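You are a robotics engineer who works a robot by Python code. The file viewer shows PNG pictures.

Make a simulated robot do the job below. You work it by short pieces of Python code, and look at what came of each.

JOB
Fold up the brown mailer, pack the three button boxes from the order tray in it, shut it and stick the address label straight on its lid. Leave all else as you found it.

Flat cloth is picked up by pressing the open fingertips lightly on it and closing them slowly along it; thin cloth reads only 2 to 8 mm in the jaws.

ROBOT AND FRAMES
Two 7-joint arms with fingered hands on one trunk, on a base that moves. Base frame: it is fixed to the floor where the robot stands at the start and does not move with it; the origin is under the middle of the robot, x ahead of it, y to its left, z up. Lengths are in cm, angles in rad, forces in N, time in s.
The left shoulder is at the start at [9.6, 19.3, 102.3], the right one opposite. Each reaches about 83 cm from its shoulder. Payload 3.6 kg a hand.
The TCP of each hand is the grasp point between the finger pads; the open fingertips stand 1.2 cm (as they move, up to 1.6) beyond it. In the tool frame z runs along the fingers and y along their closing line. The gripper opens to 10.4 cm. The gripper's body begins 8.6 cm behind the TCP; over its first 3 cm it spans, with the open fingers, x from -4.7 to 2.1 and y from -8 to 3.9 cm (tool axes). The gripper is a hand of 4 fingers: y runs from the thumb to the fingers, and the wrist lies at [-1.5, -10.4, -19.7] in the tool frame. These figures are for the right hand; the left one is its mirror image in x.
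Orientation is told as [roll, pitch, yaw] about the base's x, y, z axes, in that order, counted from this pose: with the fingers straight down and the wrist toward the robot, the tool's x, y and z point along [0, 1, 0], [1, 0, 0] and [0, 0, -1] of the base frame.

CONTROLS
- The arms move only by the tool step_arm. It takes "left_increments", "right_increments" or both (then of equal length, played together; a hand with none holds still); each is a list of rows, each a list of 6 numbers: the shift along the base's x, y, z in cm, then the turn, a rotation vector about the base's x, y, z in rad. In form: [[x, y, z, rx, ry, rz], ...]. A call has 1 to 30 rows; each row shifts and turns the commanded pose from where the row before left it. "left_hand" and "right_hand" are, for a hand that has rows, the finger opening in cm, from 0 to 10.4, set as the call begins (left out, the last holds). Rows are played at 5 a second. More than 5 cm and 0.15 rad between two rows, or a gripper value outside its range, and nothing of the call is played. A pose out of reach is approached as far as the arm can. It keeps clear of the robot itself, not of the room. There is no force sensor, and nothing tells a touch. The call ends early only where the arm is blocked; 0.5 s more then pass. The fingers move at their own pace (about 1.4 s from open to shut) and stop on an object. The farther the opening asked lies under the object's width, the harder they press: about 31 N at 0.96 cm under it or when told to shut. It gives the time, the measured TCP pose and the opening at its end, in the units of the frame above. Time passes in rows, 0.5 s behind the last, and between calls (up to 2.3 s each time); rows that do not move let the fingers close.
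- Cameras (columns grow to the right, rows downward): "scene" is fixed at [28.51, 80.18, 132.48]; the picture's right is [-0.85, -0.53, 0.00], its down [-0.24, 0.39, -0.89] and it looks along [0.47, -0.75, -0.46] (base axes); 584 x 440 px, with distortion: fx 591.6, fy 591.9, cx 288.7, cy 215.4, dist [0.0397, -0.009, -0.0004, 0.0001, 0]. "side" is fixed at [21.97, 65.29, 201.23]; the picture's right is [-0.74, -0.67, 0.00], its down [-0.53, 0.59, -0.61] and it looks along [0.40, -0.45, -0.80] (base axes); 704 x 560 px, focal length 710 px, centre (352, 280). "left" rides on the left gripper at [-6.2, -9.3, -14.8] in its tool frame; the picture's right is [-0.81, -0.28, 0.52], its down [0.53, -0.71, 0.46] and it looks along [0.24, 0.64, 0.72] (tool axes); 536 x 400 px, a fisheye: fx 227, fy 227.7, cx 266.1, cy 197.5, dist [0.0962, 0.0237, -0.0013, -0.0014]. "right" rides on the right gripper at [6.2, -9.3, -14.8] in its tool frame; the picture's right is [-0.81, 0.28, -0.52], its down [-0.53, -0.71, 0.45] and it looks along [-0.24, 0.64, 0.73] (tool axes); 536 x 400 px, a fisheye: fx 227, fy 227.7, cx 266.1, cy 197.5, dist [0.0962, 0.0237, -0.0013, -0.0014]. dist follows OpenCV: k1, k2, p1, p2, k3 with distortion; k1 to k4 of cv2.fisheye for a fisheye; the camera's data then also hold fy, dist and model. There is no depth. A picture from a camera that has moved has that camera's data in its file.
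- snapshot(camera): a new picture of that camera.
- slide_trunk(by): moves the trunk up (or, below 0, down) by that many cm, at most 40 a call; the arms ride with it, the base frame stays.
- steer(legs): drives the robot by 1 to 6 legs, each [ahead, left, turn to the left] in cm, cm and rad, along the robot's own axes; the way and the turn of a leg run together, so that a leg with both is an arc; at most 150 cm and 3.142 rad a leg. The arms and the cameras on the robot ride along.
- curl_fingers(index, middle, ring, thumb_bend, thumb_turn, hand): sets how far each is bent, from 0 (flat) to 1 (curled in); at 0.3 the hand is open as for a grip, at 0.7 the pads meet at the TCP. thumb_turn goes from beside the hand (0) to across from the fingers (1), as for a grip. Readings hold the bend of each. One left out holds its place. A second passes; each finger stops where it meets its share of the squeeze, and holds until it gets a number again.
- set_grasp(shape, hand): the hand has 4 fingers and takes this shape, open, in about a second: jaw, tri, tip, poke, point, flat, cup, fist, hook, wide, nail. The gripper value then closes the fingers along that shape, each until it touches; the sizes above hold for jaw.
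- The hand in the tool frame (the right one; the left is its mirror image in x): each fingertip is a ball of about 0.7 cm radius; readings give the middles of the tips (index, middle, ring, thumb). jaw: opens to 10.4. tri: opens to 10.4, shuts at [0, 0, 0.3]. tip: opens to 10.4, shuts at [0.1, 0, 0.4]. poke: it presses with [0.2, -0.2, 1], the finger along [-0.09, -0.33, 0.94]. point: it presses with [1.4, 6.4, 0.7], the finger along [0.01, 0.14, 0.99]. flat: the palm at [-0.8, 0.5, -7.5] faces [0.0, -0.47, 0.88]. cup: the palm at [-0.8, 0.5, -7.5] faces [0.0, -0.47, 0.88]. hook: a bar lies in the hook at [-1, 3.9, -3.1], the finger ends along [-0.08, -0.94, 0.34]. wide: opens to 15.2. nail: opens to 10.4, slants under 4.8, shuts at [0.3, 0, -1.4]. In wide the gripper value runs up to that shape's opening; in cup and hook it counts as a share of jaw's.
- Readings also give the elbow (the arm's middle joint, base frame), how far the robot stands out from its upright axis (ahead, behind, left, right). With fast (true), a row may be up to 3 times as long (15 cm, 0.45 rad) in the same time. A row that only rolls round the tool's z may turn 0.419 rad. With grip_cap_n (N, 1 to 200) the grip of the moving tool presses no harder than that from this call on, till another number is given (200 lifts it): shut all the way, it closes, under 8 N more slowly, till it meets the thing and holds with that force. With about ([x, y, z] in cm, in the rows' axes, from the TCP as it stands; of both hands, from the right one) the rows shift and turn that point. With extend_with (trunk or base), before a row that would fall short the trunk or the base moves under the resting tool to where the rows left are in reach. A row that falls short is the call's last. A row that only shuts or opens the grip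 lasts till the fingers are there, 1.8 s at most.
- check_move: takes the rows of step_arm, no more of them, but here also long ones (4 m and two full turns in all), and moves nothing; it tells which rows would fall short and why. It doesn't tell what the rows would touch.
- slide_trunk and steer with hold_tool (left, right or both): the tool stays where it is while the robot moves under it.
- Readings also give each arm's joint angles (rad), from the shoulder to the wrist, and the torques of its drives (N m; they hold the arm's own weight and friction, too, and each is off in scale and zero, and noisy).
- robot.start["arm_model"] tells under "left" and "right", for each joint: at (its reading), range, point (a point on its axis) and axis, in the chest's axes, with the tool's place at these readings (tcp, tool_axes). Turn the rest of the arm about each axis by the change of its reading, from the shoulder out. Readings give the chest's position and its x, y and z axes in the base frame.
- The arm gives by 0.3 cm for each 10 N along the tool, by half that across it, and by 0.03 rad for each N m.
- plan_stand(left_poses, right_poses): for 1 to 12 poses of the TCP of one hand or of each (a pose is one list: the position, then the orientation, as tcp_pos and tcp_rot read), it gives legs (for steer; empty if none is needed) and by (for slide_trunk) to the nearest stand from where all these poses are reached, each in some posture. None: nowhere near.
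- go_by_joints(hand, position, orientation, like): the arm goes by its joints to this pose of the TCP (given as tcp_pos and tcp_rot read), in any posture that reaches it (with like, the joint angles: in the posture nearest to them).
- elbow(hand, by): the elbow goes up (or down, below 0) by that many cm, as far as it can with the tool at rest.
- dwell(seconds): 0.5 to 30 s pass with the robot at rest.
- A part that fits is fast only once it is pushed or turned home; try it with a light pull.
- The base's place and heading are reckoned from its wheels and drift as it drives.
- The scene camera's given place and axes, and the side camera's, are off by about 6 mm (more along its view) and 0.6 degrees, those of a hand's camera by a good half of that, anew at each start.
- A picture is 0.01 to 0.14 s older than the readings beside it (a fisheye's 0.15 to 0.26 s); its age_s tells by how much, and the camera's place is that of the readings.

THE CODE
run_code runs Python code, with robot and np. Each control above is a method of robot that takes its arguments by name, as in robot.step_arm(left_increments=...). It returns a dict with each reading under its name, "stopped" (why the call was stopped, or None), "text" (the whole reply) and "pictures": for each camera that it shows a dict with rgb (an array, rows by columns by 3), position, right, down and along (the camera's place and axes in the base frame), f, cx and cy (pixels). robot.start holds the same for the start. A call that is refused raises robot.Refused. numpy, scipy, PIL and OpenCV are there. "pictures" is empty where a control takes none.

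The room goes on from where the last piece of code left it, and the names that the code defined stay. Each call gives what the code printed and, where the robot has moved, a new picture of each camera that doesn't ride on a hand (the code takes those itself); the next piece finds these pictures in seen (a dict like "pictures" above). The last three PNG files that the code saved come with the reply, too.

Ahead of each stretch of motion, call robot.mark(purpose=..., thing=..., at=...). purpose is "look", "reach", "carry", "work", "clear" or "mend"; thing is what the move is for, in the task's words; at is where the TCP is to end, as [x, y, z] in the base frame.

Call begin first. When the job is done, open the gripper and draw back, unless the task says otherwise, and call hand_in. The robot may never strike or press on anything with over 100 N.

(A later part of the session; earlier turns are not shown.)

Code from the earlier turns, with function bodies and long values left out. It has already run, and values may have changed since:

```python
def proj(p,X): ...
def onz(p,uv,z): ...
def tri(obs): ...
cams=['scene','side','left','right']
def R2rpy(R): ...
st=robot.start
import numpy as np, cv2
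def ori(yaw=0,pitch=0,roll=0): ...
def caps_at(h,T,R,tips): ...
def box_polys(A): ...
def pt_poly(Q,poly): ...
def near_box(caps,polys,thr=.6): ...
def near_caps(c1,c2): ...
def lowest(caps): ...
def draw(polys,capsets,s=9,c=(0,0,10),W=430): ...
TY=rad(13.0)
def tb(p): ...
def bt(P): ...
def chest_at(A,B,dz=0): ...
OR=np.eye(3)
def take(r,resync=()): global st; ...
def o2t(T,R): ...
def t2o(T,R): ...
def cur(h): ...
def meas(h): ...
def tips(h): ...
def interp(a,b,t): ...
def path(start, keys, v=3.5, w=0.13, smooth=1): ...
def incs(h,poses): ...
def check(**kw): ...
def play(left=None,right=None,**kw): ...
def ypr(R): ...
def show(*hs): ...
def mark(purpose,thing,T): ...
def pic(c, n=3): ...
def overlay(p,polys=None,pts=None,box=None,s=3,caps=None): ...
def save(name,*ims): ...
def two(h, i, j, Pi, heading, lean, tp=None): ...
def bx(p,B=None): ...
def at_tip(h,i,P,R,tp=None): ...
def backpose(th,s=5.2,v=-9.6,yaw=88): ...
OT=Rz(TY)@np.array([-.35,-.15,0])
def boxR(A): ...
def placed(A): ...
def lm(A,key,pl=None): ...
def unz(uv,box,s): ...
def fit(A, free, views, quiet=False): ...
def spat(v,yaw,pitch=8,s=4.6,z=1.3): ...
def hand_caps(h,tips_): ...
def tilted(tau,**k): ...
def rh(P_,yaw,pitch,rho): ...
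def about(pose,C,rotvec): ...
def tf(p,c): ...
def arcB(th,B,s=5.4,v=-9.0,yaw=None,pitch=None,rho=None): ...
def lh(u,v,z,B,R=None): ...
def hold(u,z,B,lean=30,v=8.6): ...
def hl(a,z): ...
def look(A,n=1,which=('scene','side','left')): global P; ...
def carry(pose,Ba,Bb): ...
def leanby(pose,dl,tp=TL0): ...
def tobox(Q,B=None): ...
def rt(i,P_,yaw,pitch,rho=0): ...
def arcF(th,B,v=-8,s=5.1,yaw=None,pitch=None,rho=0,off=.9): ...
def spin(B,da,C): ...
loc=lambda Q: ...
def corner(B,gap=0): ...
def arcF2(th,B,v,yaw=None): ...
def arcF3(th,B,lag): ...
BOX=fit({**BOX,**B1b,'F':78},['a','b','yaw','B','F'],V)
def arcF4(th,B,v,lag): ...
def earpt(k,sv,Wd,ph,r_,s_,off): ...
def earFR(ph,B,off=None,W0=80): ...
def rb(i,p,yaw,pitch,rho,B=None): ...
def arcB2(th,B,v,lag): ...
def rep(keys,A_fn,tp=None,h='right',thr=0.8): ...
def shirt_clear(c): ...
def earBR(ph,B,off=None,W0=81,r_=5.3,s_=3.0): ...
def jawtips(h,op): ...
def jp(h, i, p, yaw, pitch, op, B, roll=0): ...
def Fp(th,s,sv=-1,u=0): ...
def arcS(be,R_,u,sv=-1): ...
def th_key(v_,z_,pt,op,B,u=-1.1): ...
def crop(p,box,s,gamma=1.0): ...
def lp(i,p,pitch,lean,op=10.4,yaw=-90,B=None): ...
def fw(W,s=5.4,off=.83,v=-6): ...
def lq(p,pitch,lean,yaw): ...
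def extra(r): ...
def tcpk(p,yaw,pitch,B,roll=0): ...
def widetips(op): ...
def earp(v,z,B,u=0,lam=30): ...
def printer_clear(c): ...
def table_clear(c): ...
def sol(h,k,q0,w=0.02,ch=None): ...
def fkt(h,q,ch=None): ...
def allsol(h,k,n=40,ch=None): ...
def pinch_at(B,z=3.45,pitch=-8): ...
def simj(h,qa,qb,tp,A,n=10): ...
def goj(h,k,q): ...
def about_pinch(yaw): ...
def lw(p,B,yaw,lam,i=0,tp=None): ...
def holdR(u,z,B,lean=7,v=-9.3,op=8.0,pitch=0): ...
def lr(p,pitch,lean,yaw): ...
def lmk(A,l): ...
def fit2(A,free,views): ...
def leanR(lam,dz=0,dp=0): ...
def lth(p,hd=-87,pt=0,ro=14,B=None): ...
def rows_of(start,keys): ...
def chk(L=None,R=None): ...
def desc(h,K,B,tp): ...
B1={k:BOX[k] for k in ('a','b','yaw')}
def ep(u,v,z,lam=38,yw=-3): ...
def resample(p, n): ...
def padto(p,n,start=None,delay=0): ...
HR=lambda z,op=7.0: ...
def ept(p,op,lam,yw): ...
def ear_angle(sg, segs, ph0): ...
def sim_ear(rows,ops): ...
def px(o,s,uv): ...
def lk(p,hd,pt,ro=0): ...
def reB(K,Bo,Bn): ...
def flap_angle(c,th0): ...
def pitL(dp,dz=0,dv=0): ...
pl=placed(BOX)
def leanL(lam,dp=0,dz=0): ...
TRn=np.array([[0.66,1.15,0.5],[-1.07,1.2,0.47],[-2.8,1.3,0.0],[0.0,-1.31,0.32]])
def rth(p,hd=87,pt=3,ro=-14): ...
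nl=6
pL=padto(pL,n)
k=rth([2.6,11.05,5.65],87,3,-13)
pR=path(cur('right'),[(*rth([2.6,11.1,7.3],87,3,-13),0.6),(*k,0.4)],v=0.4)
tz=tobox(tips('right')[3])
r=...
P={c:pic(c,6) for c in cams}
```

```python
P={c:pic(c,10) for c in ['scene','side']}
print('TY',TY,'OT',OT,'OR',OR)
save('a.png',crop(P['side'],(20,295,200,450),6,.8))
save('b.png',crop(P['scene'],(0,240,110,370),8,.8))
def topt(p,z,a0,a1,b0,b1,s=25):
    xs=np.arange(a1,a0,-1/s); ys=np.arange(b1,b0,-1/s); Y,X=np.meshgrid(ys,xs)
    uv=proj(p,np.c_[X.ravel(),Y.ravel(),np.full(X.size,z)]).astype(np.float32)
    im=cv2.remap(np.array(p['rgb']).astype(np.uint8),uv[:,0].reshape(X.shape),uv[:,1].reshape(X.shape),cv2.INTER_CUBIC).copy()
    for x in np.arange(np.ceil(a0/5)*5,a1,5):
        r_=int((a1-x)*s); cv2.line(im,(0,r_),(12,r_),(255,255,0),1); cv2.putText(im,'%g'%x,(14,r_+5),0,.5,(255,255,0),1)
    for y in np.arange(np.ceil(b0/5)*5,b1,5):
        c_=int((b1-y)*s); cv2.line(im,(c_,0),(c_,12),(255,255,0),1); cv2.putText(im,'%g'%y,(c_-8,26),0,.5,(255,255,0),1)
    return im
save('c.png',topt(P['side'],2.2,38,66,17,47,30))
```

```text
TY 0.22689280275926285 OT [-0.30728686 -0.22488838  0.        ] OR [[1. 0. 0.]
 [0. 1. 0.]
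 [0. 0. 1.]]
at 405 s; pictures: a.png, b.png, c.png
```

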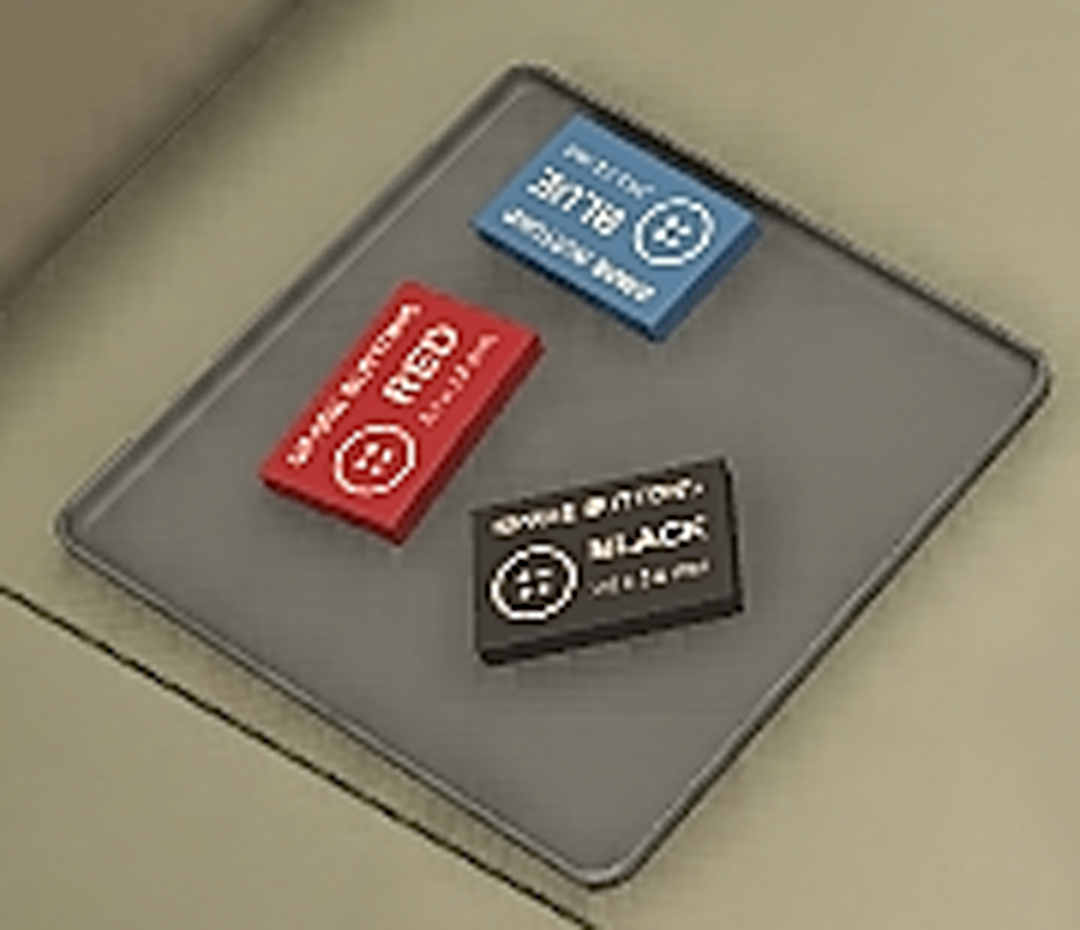

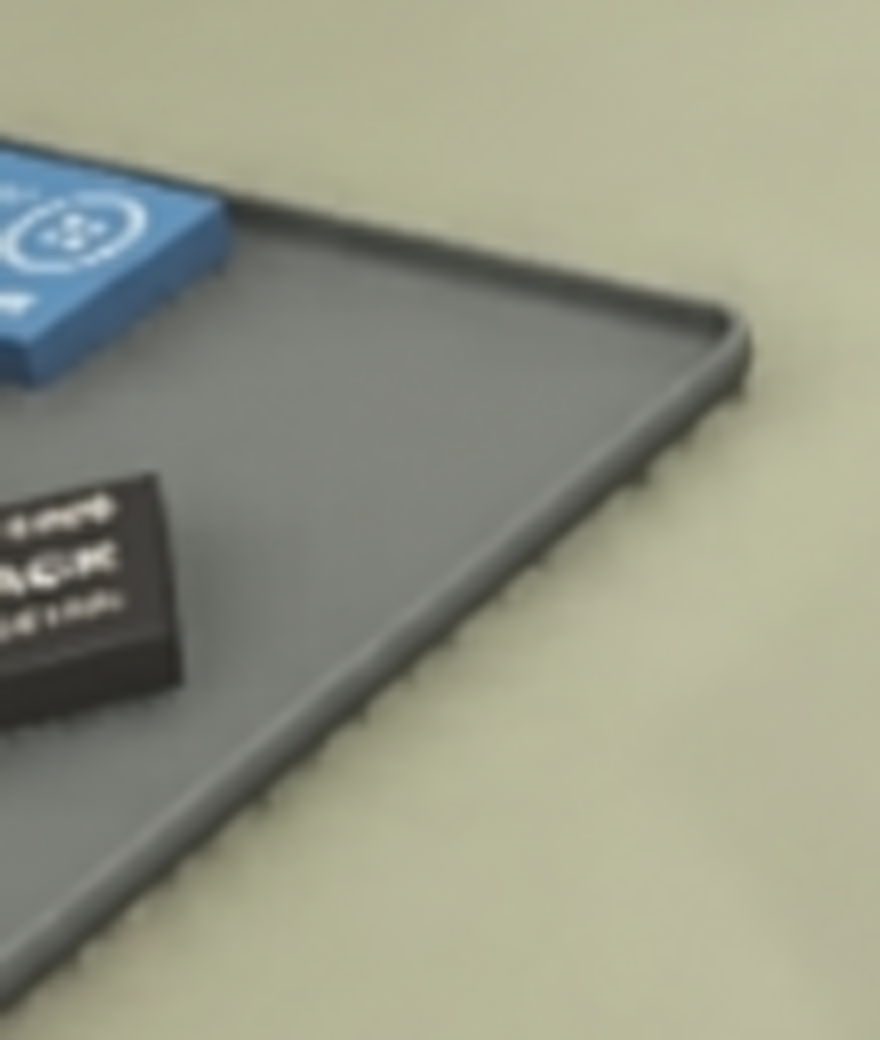

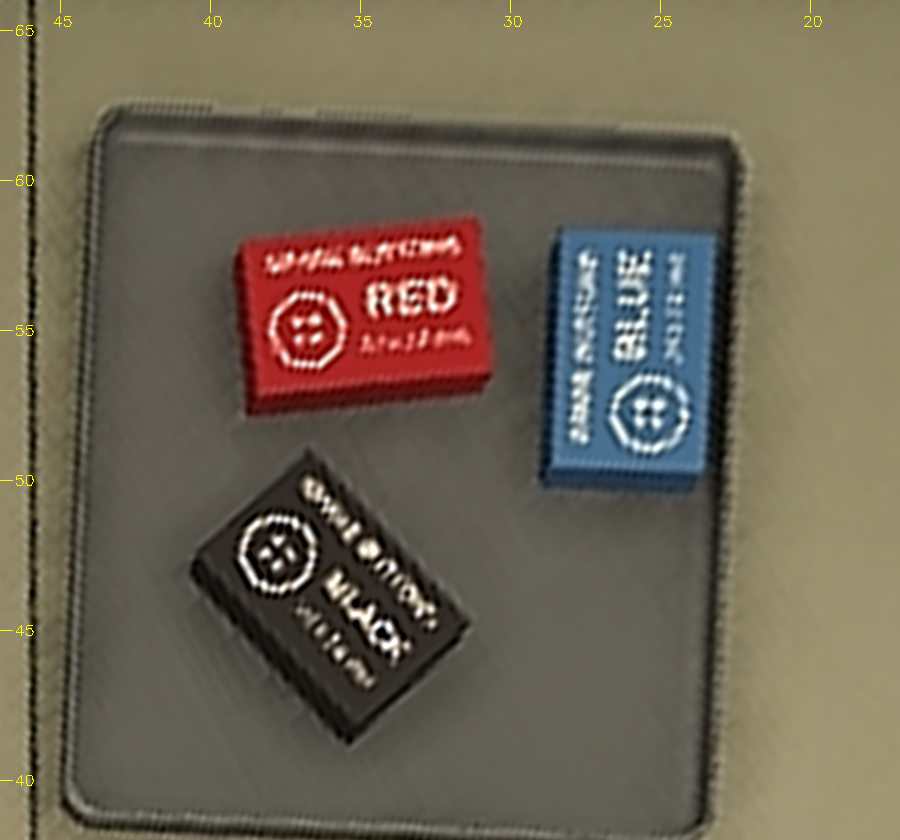

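```python
sd=lambda uv:(P['side'],px((20,295),6,uv)); sc=lambda uv:(P['scene'],px((0,240),8,uv))
for nm,a_,b_ in [('blue NR',(757,222),(222,197)),('blue NL',(657,322),(30,342)),('blue NL bot',(659,342),(35,388)),('black R',(725,457),(157,474)),('black N',(740,592),(176,635)),('black N bot',(743,612),(181,684)),('tray corner',(1046,358),(738,315))]:
    X,e=tri([sd(a_),sc(b_)]); print(nm,np.round(X,2),e)
def rect(p,pts,z):
    X=np.array([onz(p,q,z)[0] for q in pts])[:,:2]; c=X.mean(0); e1=(X[1]-X[0]+X[2]-X[3])/2; e2=(X[3]-X[0]+X[2]-X[1])/2
    return np.round(c,2),np.round([np.linalg.norm(e1),np.linalg.norm(e2)],2),np.round(np.degrees([np.arctan2(e1[1],e1[0]),np.arctan2(e2[1],e2[0])]),1)
BB={'blue':[(657,322),(475,221),(578,113),(757,222)],'red':[(397,522),(261,473),(405,281),(544,330)],'black':[(740,592),(481,647),(473,508),(725,457)]}
for k,v in BB.items(): print(k,rect(P['side'],[px((20,295),6,q) for q in v],2.0))
```

```text
blue NR [50.1  23.68  2.09] [array([-0.1,  0. ]), array([ 0.2, -0. ])]
blue NL [50.96 28.09  1.37] [array([-0.2,  0. ]), array([ 0.3, -0. ])]
blue NL bot [50.93 28.32  0.47] [array([-0.1,  0. ]), array([ 0.1, -0. ])]
black R [45.58 31.06  1.53] [array([0.1, 0. ]), array([-0.1, -0. ])]
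black N [42.17 34.64  1.33] [array([-0.,  0.]), array([ 0.1, -0. ])]
black N bot [42.1  34.88  0.46] [array([0., 0.]), array([-0., -0.])]
tray corner [39.05 22.9   1.04] [array([-0.2, -0. ]), array([ 0.3, -0. ])]
blue (array([54.35, 25.78]), array([8.03, 4.88]), array([ -2.7, -93. ]))
red (array([55.83, 34.59]), array([5.21, 7.82]), array([  8.1, -84.4]))
black (array([46.48, 35.72]), array([7.93, 5.07]), array([ 42.5, -45.9]))
at 405 s; pictures: none, as the robot has not moved
```

```python
def pose_o(k):
    To,Ro=t2o(k[0],k[1]); return [float(x) for x in To]+[float(x) for x in R2rpy(Ro)]
G={'red':(np.array([55.9,34.6,1.5]),ori(7,0,0)),'blue':(np.array([54.4,25.8,1.5]),ori(-3,0,0)),'black':(np.array([46.5,35.7,1.5]),ori(-46,0,0))}
r=robot.plan_stand(left_poses=[pose_o(k) for k in G.values()]); print(r['text'])
T,R,pts=fkt('left',np.array(st['left_joint angles'])); print(np.round(pts,1), np.linalg.norm(pts[3]-pts[1]),np.linalg.norm(pts[5]-pts[3]))
print(st['chest position'],st['chest axes'],robot.start['chest position'],robot.start['chest axes'],robot.start['trunk travel left (down, up)'])
kR=[rth([2.5,10.9,8.6],87,3,-13),rth([1.8,6,10.3],87,5,-12),tcpk([0.5,-4,11.5],86,10,B1,-8),tcpk([0,-15,11.5],80,14,B1,-3),tcpk([0.5,-22,10.5],75,16,B1,0)]
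pR=path(cur('right'),kR,v=3.2); print(len(pR),chk(None,pR))
cL=caps_at('left',*meas('left'),np.array(st['left_fingertips']))
for k in pR:
    c=caps_at('right',k[0],k[1],TRn); print(np.round(tobox(k[0]),1),near_caps(c,cL),near_box(c,pl,1.2),shirt_clear(c))
```

```text
legs: [[30.0, 0.0, 0.0]]
by: 0.0
[[-32.4  22.6  22.1]
 [-32.4  29.4  22.1]
 [-26.5  35.1  17.6]
 [-10.7  46.7   7.6]
 [ -7.6  38.5  11.7]
 [ -7.1  21.5  21.3]
 [ -4.4  18.5  17.5]] 31.333139833424816 28.93871888234993
[25.84, 1.97, 103.45] [[0.7823, 0.1777, -0.597], [-0.2213, 0.9752, 0.0003], [0.5823, 0.1318, 0.8022]] [8.11, 0.05, 103.5] [[0.8012, 0.0, -0.5984], [0.0, 1.0, 0.0], [0.5984, 0.0, 0.8012]] [-25.0, 28.6]
16 ['every row is in reach']
[ 2.6 12.3  6.8] (0.8, 'thumb2', 'ring2') {('thumb2', 'eBL'): -0.5, ('thumb2', 'oL'): -0.6, ('thumb2', 'iL'): -0.5} (np.float64(27.5), 'wrist')
[ 2.4 11.6  8.5] (1.5, 'thumb1', 'palm') {('thumb2', 'oL'): 0.8, ('thumb2', 'iL'): 0.6} (np.float64(28.1), 'wrist')
[2.1 9.7 9.9] (1.8, 'thumb2', 'ring1') {} (np.float64(27.5), 'wrist')
[ 1.8  7.2 10.6] (1.4, 'index2', 'ring1') {} (np.float64(26.1), 'wrist')
[ 1.5  4.5 10.9] (1.8, 'index2', 'ring1') {} (np.float64(24.5), 'wrist')
[ 1.2  1.6 11.1] (3.8, 'index1', 'palm') {} (np.float64(22.7), 'flange')
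[ 0.8 -1.2 11.3] (6.2, 'middle1', 'palm') {} (np.float64(20.9), 'flange')
[ 0.6 -4.  11.5] (8.4, 'middle1', 'palm') {} (np.float64(18.8), 'thumb2')
[ 0.4 -6.7 11.5] (11.0, 'middle1', 'palm') {} (np.float64(16.2), 'thumb2')
[ 0.2 -9.5 11.5] (13.6, 'middle1', 'palm') {} (np.float64(13.7), 'thumb2')
[  0.1 -12.3  11.5] (16.3, 'middle1', 'palm') {} (np.float64(11.4), 'thumb2')
[  0.1 -14.9  11.4] (19.0, 'middle1', 'palm') {} (np.float64(9.3), 'thumb2')
[  0.2 -17.3  11.2] (21.5, 'middle1', 'palm') {} (np.float64(7.4), 'thumb2')
[  0.3 -19.7  10.8] (23.8, 'middle1', 'ring1') {} (np.float64(6.0), 'thumb2')
[  0.5 -21.4  10.6] (25.5, 'middle1', 'middle1') {} (np.float64(5.2), 'thumb2')
[  0.5 -22.   10.5] (26.1, 'middle1', 'middle1') {} (np.float64(5.0), 'thumb2')
at 405 s; pictures: scene, side
```

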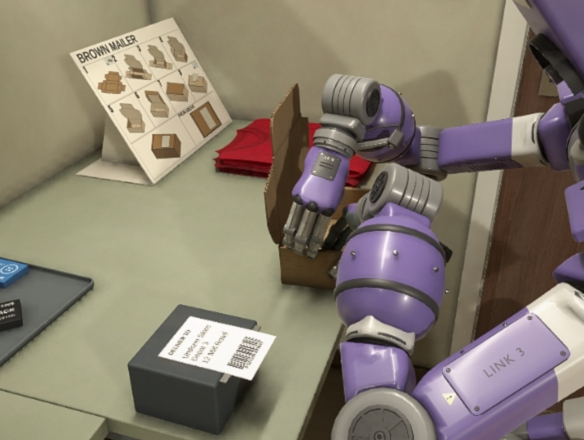

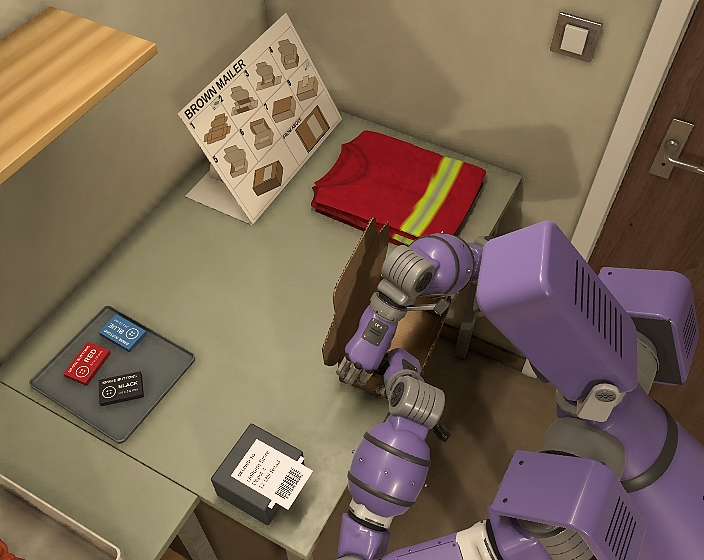

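```python
mark('clear','left wall of the mailer',pR[-1][0])
r=play(right=pR); print(extra(r))
mark('carry','mailer, onto the table',cur('left')[0])
r=robot.slide_trunk(by=10,hold_tool='left'); take(r,('left','right')); print(extra(r)); show()
T,R,pts=fkt('left',np.array(st['left_joint angles'])); print(np.round(pts,1)); print(st['chest position'],st['chest axes'],st['stands out'])
print(np.round([tobox(x) for x in tips('left')],2))
look(BOX,2,('scene','side','right'))
```

```text
(None, ['time_s: 409.0'])
(None, ['time_s: 411.0'])
left tcp [ 3.04 12.62  3.5 ] ypr [-83.5  -1.   31.6] err [0. 0. 0.] [0. 0. 0.] open 0.68 wide [0.67, 0.7, 0.71, 0.67, 1.0]
   tips [[3.32, 11.71, 3.1], [4.12, 11.92, 4.02], [5.35, 12.17, 5.01], [2.89, 13.41, 3.26]] tool [[-0.06, 0.95, 0.42], [1.12, 0.81, 0.06], [2.7, 0.68, -0.12], [-0.19, -0.79, 0.19]]
   q [1.297, 0.721, -1.056, 2.306, 0.665, -1.168, -0.286] tq [8.63, 2.59, 4.43, 2.07, -0.1, 0.17, 0.13] elbow [-16.  48.  14.]
right tcp [  8.29 -20.16  20.74] ypr [81.3 15.5 -0.3] err [0. 0. 0.] [0. 0. 0.] open 0.95 jaw [0.66, 0.66, 0.66, 0.66, 1.0]
   tips [[7.88, -18.86, 20.7], [9.58, -19.05, 20.72], [11.23, -19.23, 21.09], [8.11, -21.28, 20.08]] tool [[0.6, 1.16, 0.36], [-1.11, 1.24, 0.37], [-2.77, 1.4, 0.04], [0.01, -1.27, 0.33]]
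   q [1.442, 0.867, -0.157, 1.408, 1.831, -1.871, -0.965] tq [12.26, 4.88, 2.43, 3.79, 0.64, 0.5, 0.05] elbow [-16. -33.  20.]
[[-33.9  22.7  31.3]
 [-33.8  29.5  31.3]
 [-29.1  35.6  26.1]
 [-15.7  48.1  13.8]
 [-11.2  39.7  15.2]
 [ -7.   21.5  21.2]
 [ -4.4  18.5  17.4]]
[24.29, 1.7, 112.54] [[0.8294, 0.1883, -0.5259], [-0.2213, 0.9752, 0.0001], [0.5129, 0.1163, 0.8505]] [55.1, 27.4, 45.2, 53.7]
[[-1.22 10.27  3.1 ]
 [-0.4  10.4   4.02]
 [ 0.85 10.52  5.01]
 [-1.46 12.01  3.26]]
at 411 s; pictures: scene, side, a.png, b.png, c.png
```

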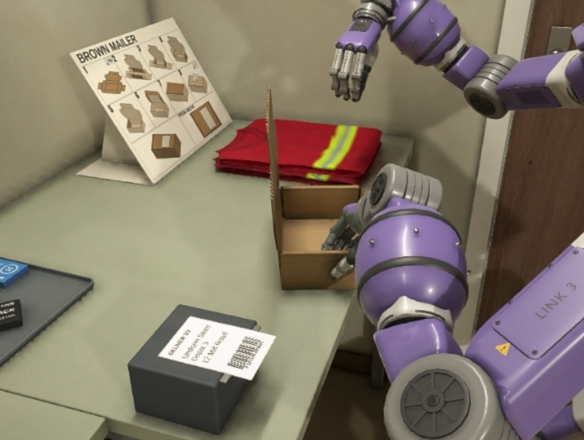

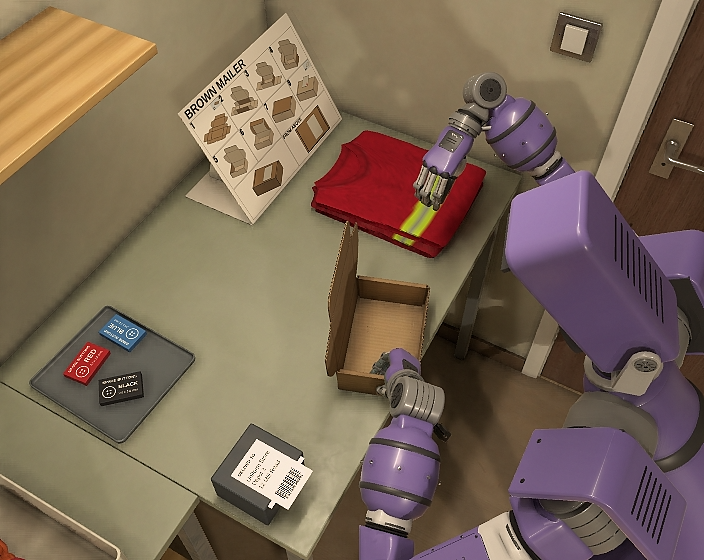

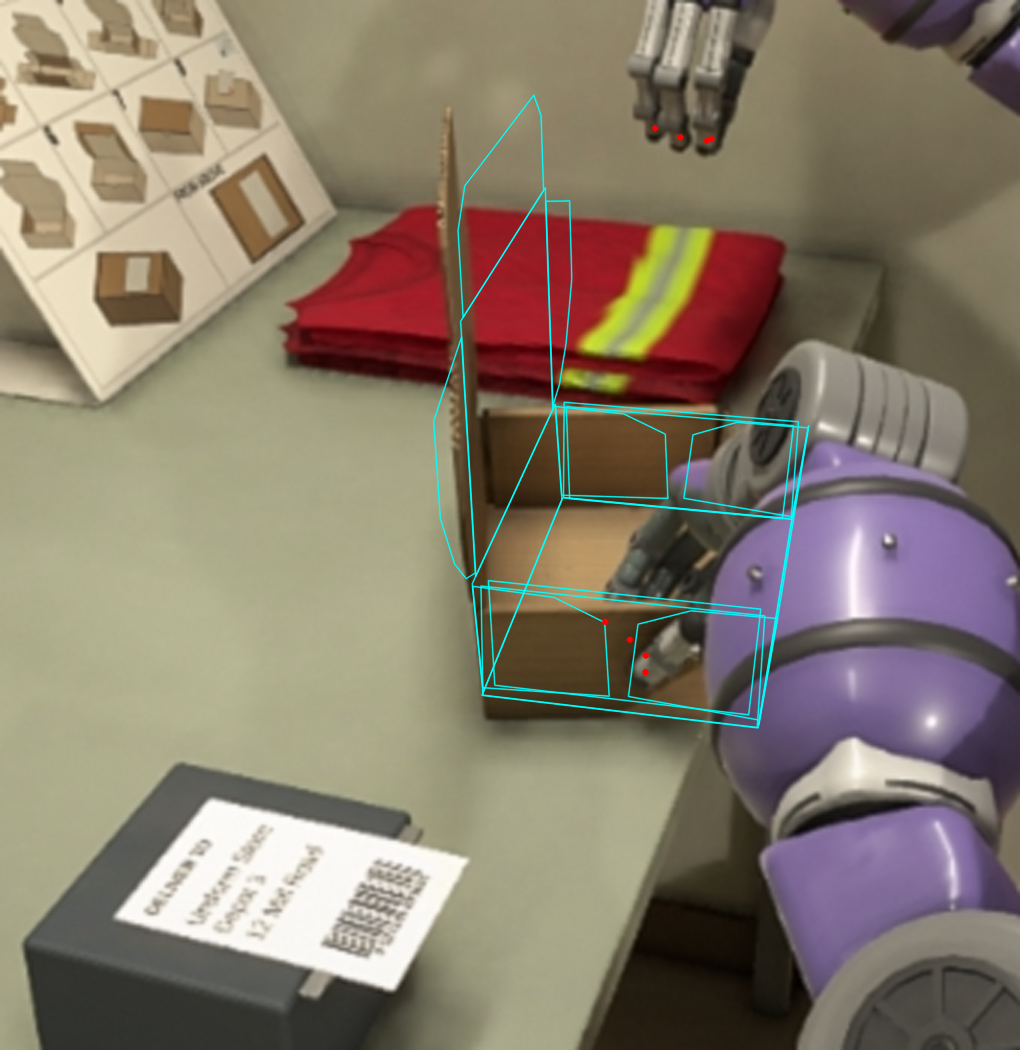

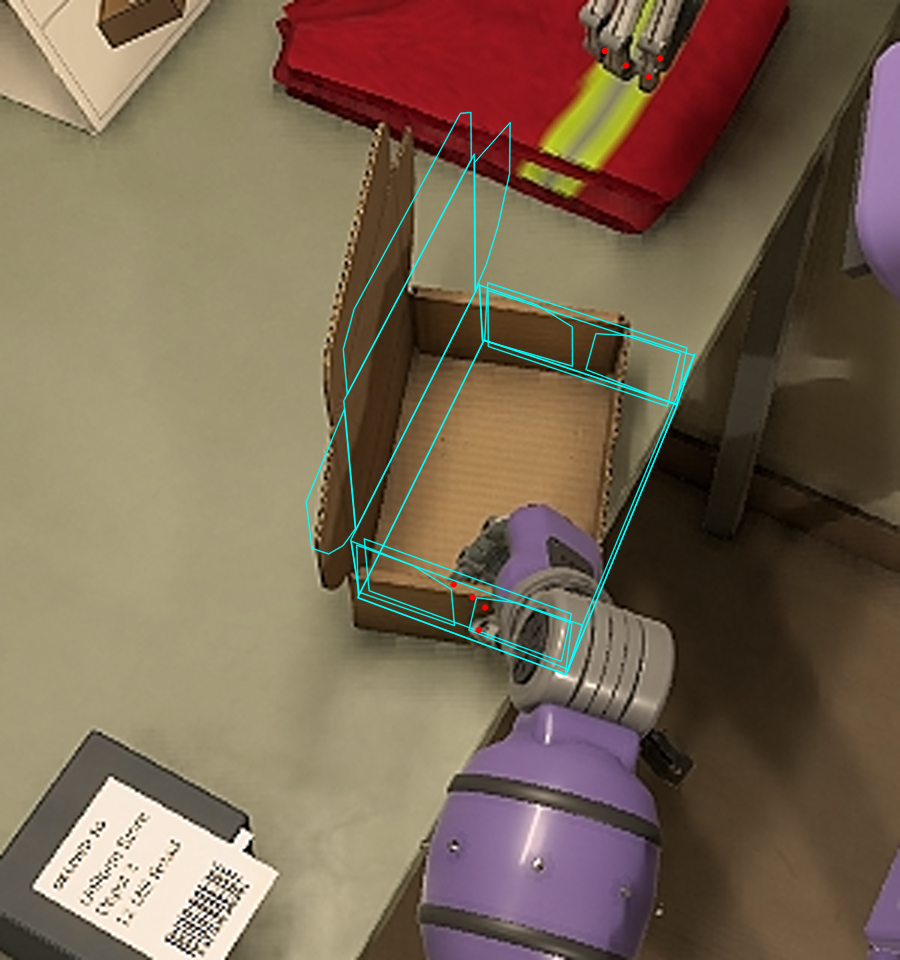

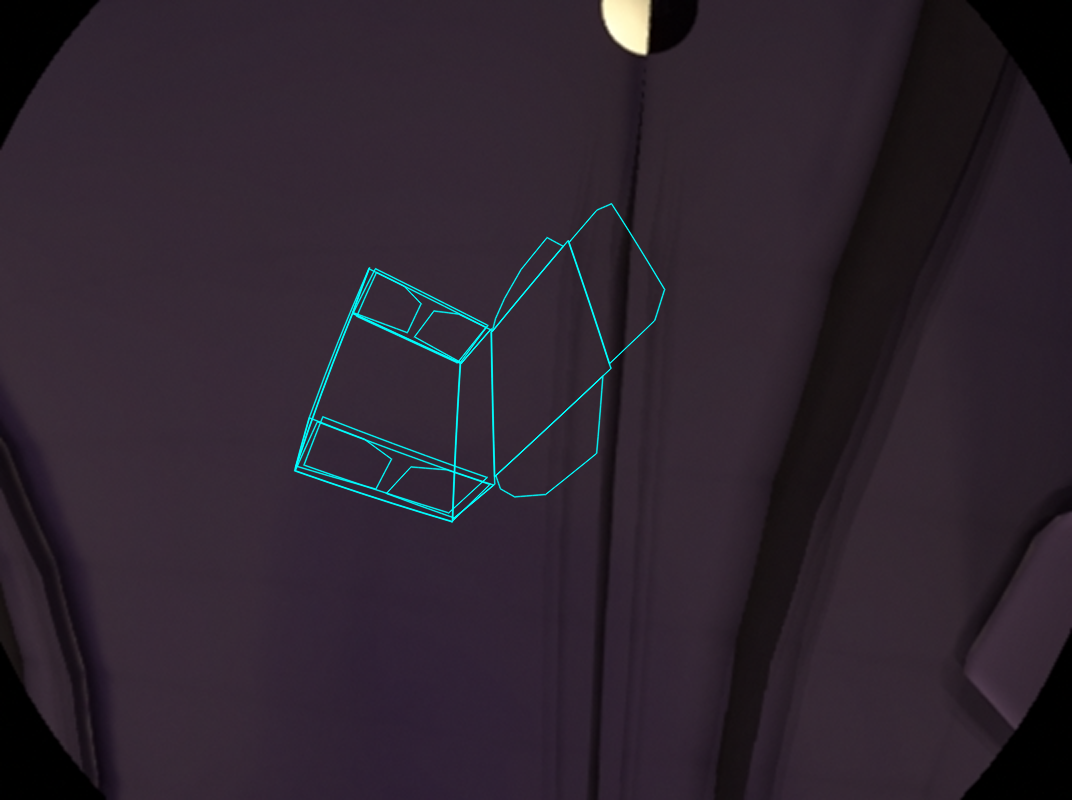

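```python
mark('carry','mailer, onto the table',cur('left')[0]+[24,0,0])
r=robot.elbow(hand='left',by=15); take(r); print(extra(r)); show('left')
def arm_caps(h,q=None,ch=None):
    q=np.array(st[h+'_joint angles']) if q is None else q
    T,R,pts=fkt(h,q,ch); S,E,W=pts[1],pts[3],pts[5]
    return [('upper',S,E,6.0),('elbow',E,E,6.2),('fore',E,E+(W-E)*.45,4.5),('bulge',E+(W-E)*.55,E+(W-E)*.75,6.0)]
c=arm_caps('left')+caps_at('left',*meas('left'),np.array(st['left_fingertips']))
for d in (0,8,16,24): print(d,printer_clear([(n_,p+[d,0,0],q_+[d,0,0],r_) for n_,p,q_,r_ in c]))
c=arm_caps('right')+caps_at('right',*meas('right'),np.array(st['right_fingertips']))
print(shirt_clear([(n_,p+[24,0,0],q_+[24,0,0],r_) for n_,p,q_,r_ in c]))
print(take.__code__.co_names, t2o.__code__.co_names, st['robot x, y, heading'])
```

```text
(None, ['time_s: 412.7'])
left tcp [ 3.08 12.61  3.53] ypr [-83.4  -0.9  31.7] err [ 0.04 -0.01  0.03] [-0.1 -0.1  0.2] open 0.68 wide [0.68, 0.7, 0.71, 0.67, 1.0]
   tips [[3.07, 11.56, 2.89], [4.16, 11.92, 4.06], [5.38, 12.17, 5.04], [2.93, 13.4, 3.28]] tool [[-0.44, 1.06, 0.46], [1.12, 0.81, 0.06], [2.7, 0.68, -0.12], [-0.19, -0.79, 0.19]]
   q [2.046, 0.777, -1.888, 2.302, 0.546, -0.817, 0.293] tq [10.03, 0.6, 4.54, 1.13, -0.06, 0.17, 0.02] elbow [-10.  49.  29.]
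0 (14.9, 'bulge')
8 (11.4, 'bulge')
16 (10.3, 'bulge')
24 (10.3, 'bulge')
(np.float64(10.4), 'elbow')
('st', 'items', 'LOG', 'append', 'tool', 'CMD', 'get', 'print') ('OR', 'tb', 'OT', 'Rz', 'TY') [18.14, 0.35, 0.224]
at 413 s; pictures: scene, side
```

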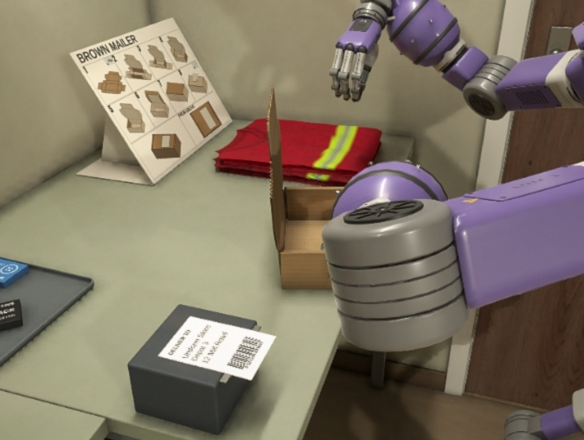

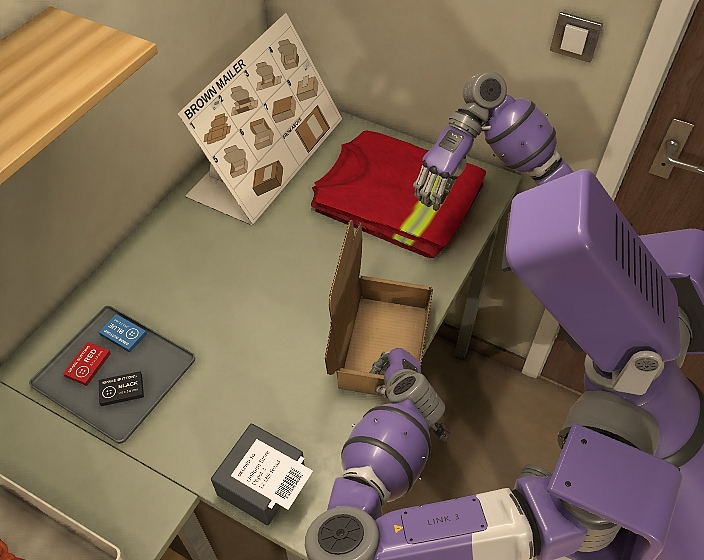

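```python
P={c:pic(c,4) for c in ['scene','side']}
for nm,a_,b_ in [('card near',(251,224),(152,184)),('card far',(343,116),(232,121))]:
    print(nm,np.round(onz(P['side'],np.array(a_,float),0)[0],1),np.round(onz(P['scene'],np.array(b_,float),0)[0],1))
save('a.png',crop(P['side'],(310,210,450,410),5,.8))
A=fit2(dict(BOX,a=7.5,yaw=15),['a','b','yaw'],[(P['side'],(0,0),1,[(('oL',3),(337.5,389)),(('oR',1),(432,286)),(('oR',2),(360,276))])])
save('b.png',overlay(P['side'],placed(A),None,(310,210,450,410),5))
print(np.round(placed(A)['dR'],1))
```

```text
card near [ 49. -12.   0.] [ 49.3 -12.8   0. ]
card far [ 48.9 -55.    0. ] [ 49.2 -55.3   0. ]
{'a': 7.22, 'b': 2.44, 'yaw': 17.49} res [0.29 0.47 0.15]
[[ 17.5  -5.    6.9]
 [ 18.   -4.9  19.8]
 [ 19.3 -10.3  18. ]
 [ 19.2 -10.4  13. ]
 [ 18.6  -8.6   9.5]
 [ 18.   -6.7   7.6]]
at 413 s; pictures: a.png, b.png
```

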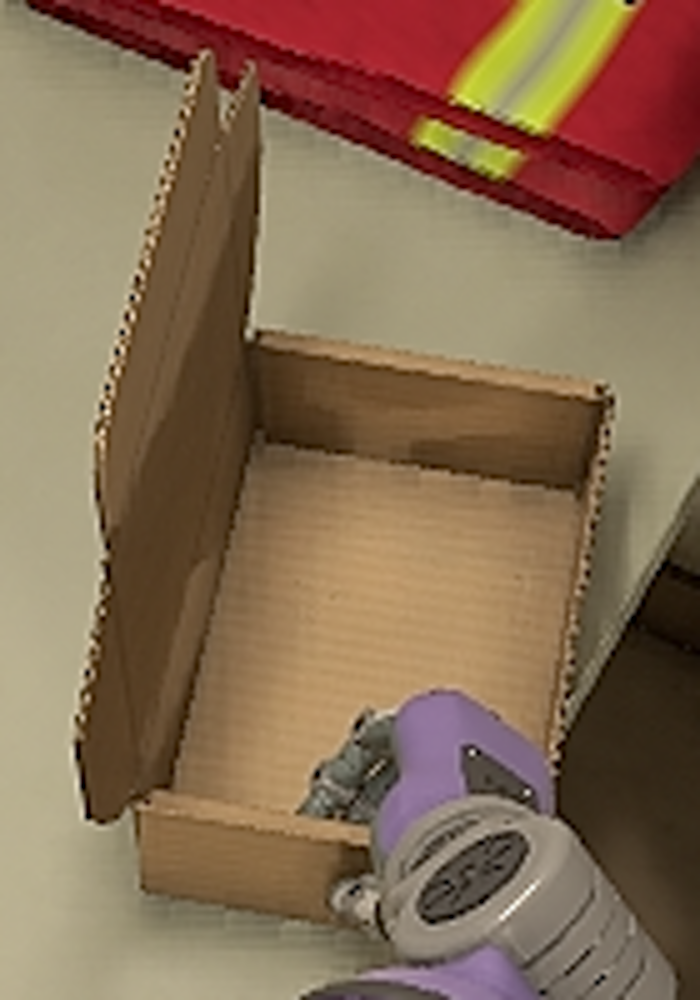

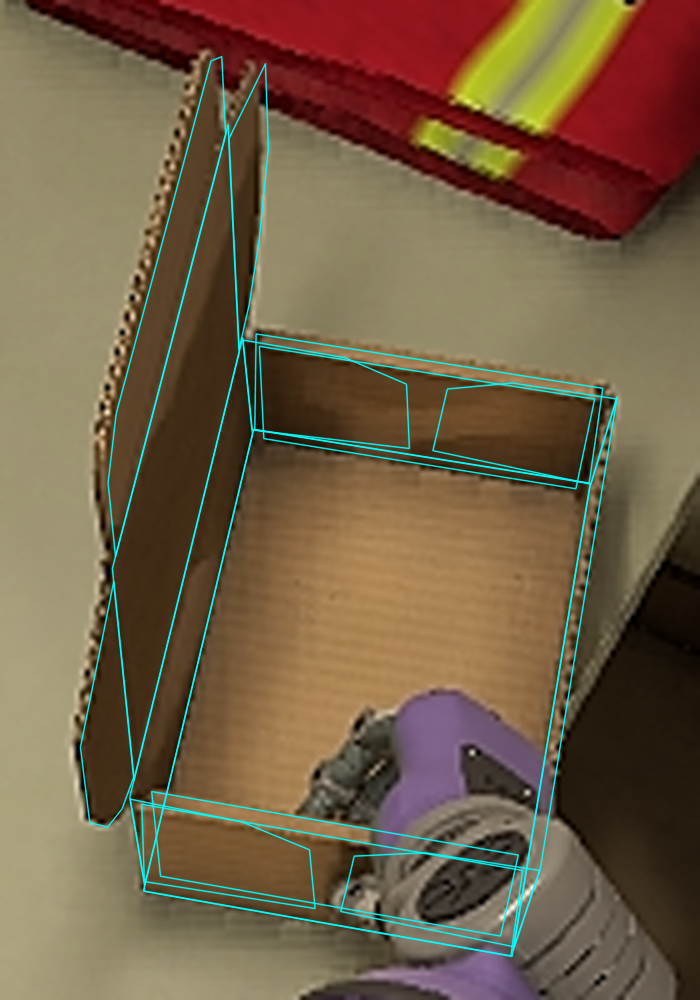

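```python
BOX.update(A)
r=robot.steer(legs=[[24,0,0]]); take(r,('left','right')); print(extra(r)); show(); print(st['robot x, y, heading'],st['chest position'])
BOX['a']+=24
look(BOX,3,('scene','side','left'))
tp=np.vstack([tips('left'),tips('right')])
save('a.png',overlay(P['scene'],placed(BOX),tp,(60,0,360,330),3)); save('b.png',overlay(P['side'],placed(BOX),tp,(150,100,450,420),3))
```

```text
(None, ['time_s: 414.9'])
left tcp [27.24 12.36  3.45] ypr [-83.4  -0.9  31.7] err [0. 0. 0.] [0. 0. 0.] open 0.62 wide [0.7, 0.7, 0.7, 0.67, 1.0]
   tips [[27.05, 11.52, 2.83], [28.37, 11.7, 3.87], [29.66, 11.83, 4.84], [27.29, 13.33, 3.36]] tool [[-0.56, 0.83, 0.37], [1.12, 0.78, 0.18], [2.73, 0.79, 0.04], [0.08, -0.95, 0.18]]
   q [2.042, 0.778, -1.888, 2.302, 0.543, -0.817, 0.295] tq [9.65, 0.59, 5.31, 1.39, -0.27, 0.42, 0.05] elbow [15. 49. 29.]
right tcp [ 32.29 -20.37  20.74] ypr [81.2 15.6 -0.3] err [0. 0. 0.] [0. 0. 0.] open 0.95 jaw [0.66, 0.66, 0.66, 0.66, 1.0]
   tips [[31.89, -19.08, 20.7], [33.59, -19.26, 20.73], [35.24, -19.46, 21.1], [32.11, -21.49, 20.08]] tool [[0.6, 1.16, 0.36], [-1.11, 1.24, 0.37], [-2.77, 1.4, 0.04], [0.01, -1.27, 0.33]]
   q [1.433, 0.855, -0.138, 1.407, 1.813, -1.883, -0.967] tq [12.22, 4.95, 2.52, 3.83, 0.55, 0.58, 0.08] elbow [  8. -32.  20.]
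[41.67, 6.0, 0.223] [47.74, 7.07, 112.88]
at 415 s; pictures: scene, side, c.png, a.png, b.png
```

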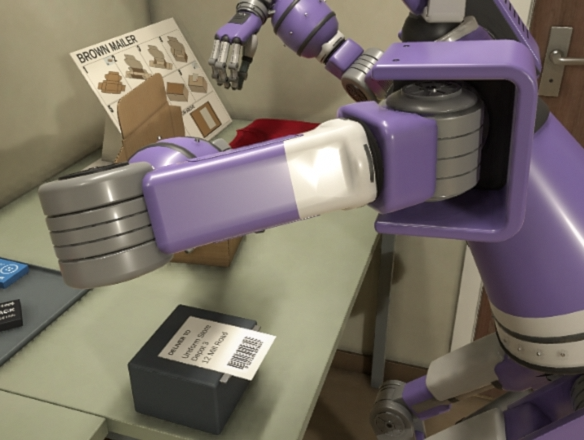

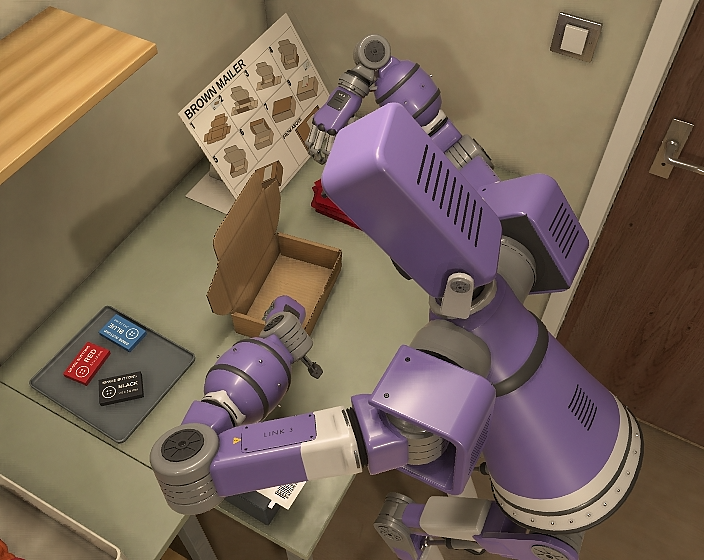

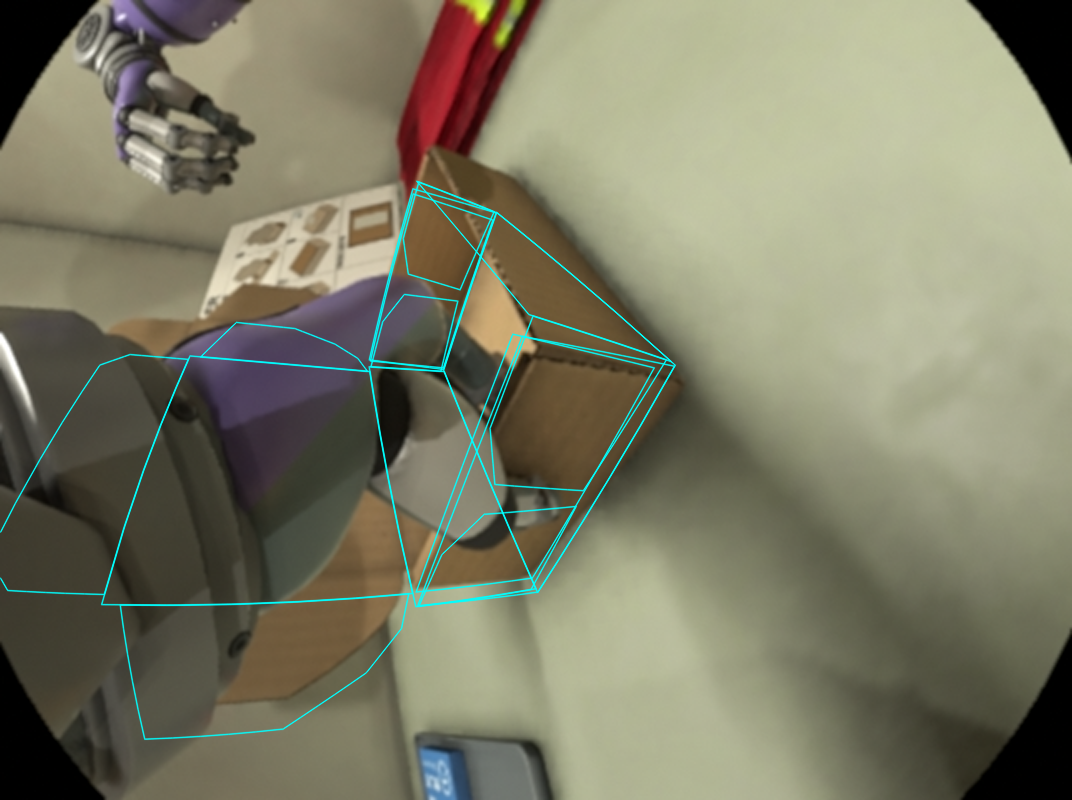

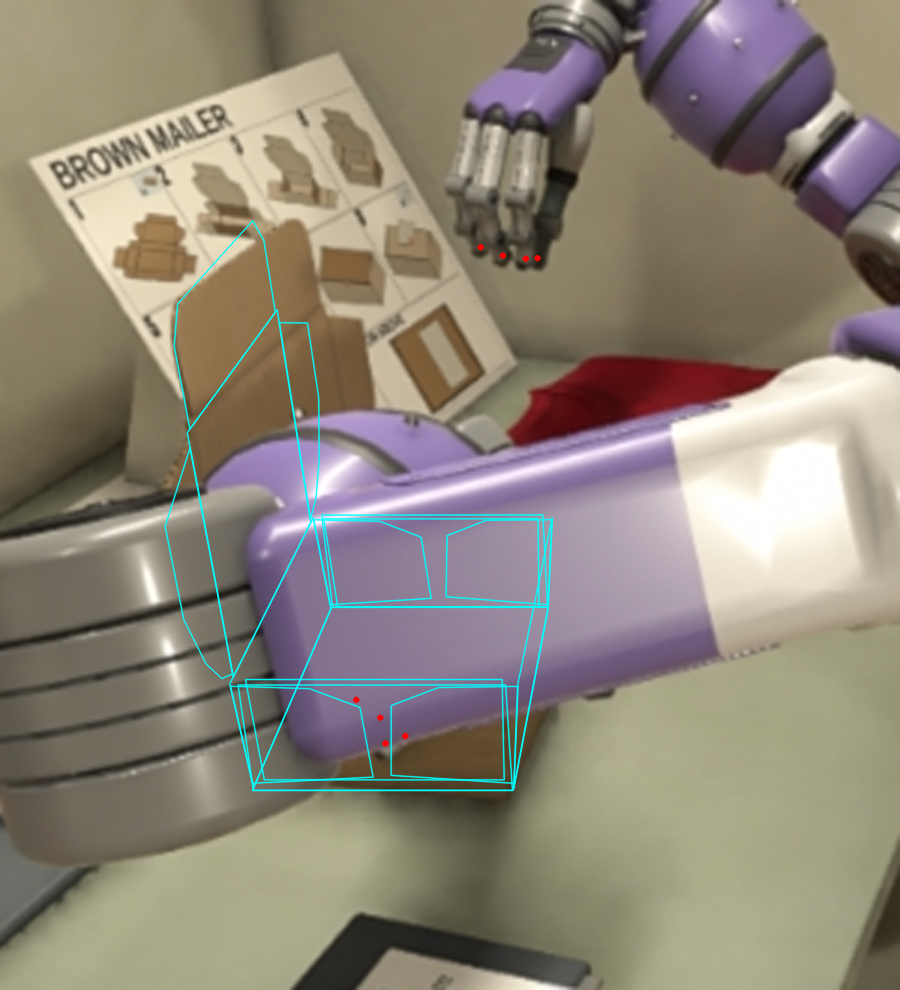

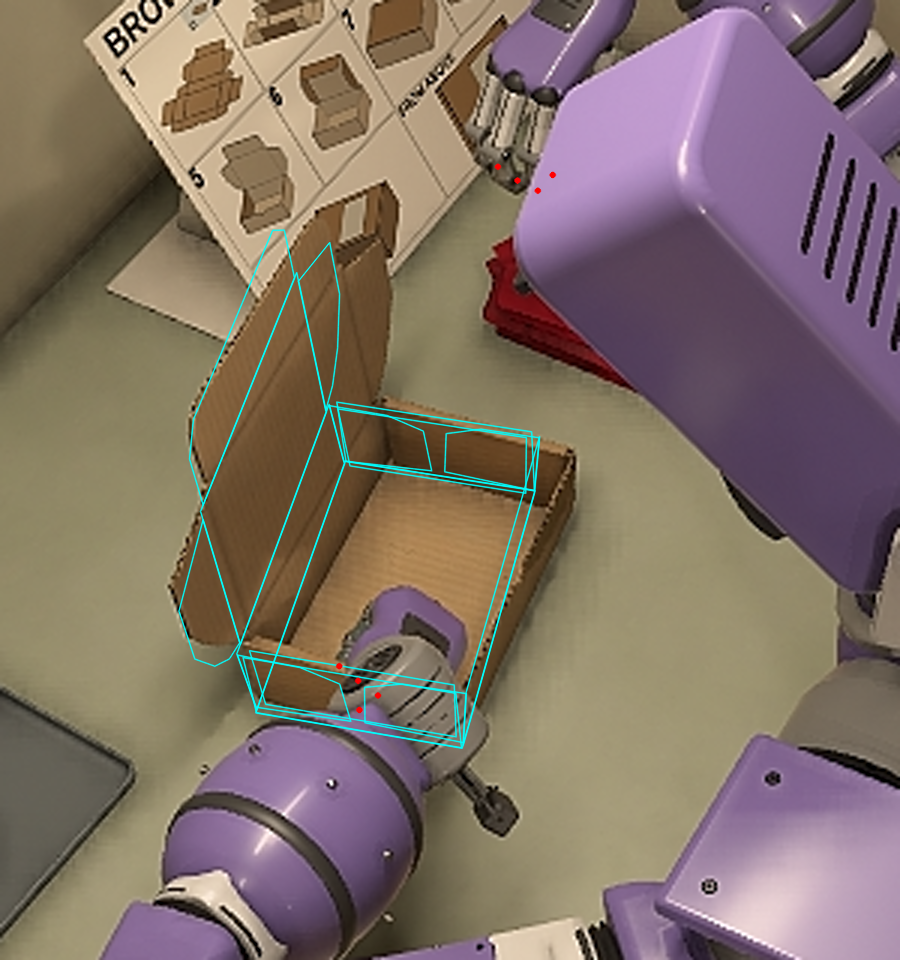

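```python
Tc,Rc=cur('left'); k=(Tc-Rc[:,2]*0.6,Rc)
mark('clear','left wall of the mailer',k[0])
r=play(left=[(Tc,Rc),(Tc-Rc[:,2]*0.3,Rc),k],left_hand=3.6,grip_cap_n=200); print(extra(r)); show('left')
P={c:pic(c,5) for c in cams}
save('a.png',crop(P['side'],(200,160,360,350),6,.7)); save('b.png',crop(P['left'],(150,60,380,320),4,.7))
```

```text
(None, ['time_s: 417.5'])
left tcp [26.69 12.22  4.02] ypr [-83.5  -0.9  31.6] err [-0.23 -0.1   0.06] [-0.   0.1 -0.1] open 3.63 wide [0.56, 0.56, 0.56, 0.56, 1.0]
   tips [[26.72, 9.8, 3.35], [28.1, 9.83, 4.24], [29.36, 10.03, 5.44], [26.59, 14.83, 3.73]] tool [[-0.54, 2.42, 0.41], [1.1, 2.54, 0.37], [2.81, 2.46, 0.02], [-0.01, -2.6, 0.39]]
   q [2.053, 0.782, -1.881, 2.325, 0.557, -0.834, 0.297] tq [10.92, 0.55, 6.22, 1.61, -0.25, 0.47, 0.05] elbow [14. 49. 29.]
at 418 s; pictures: scene, side, a.png, b.png
```

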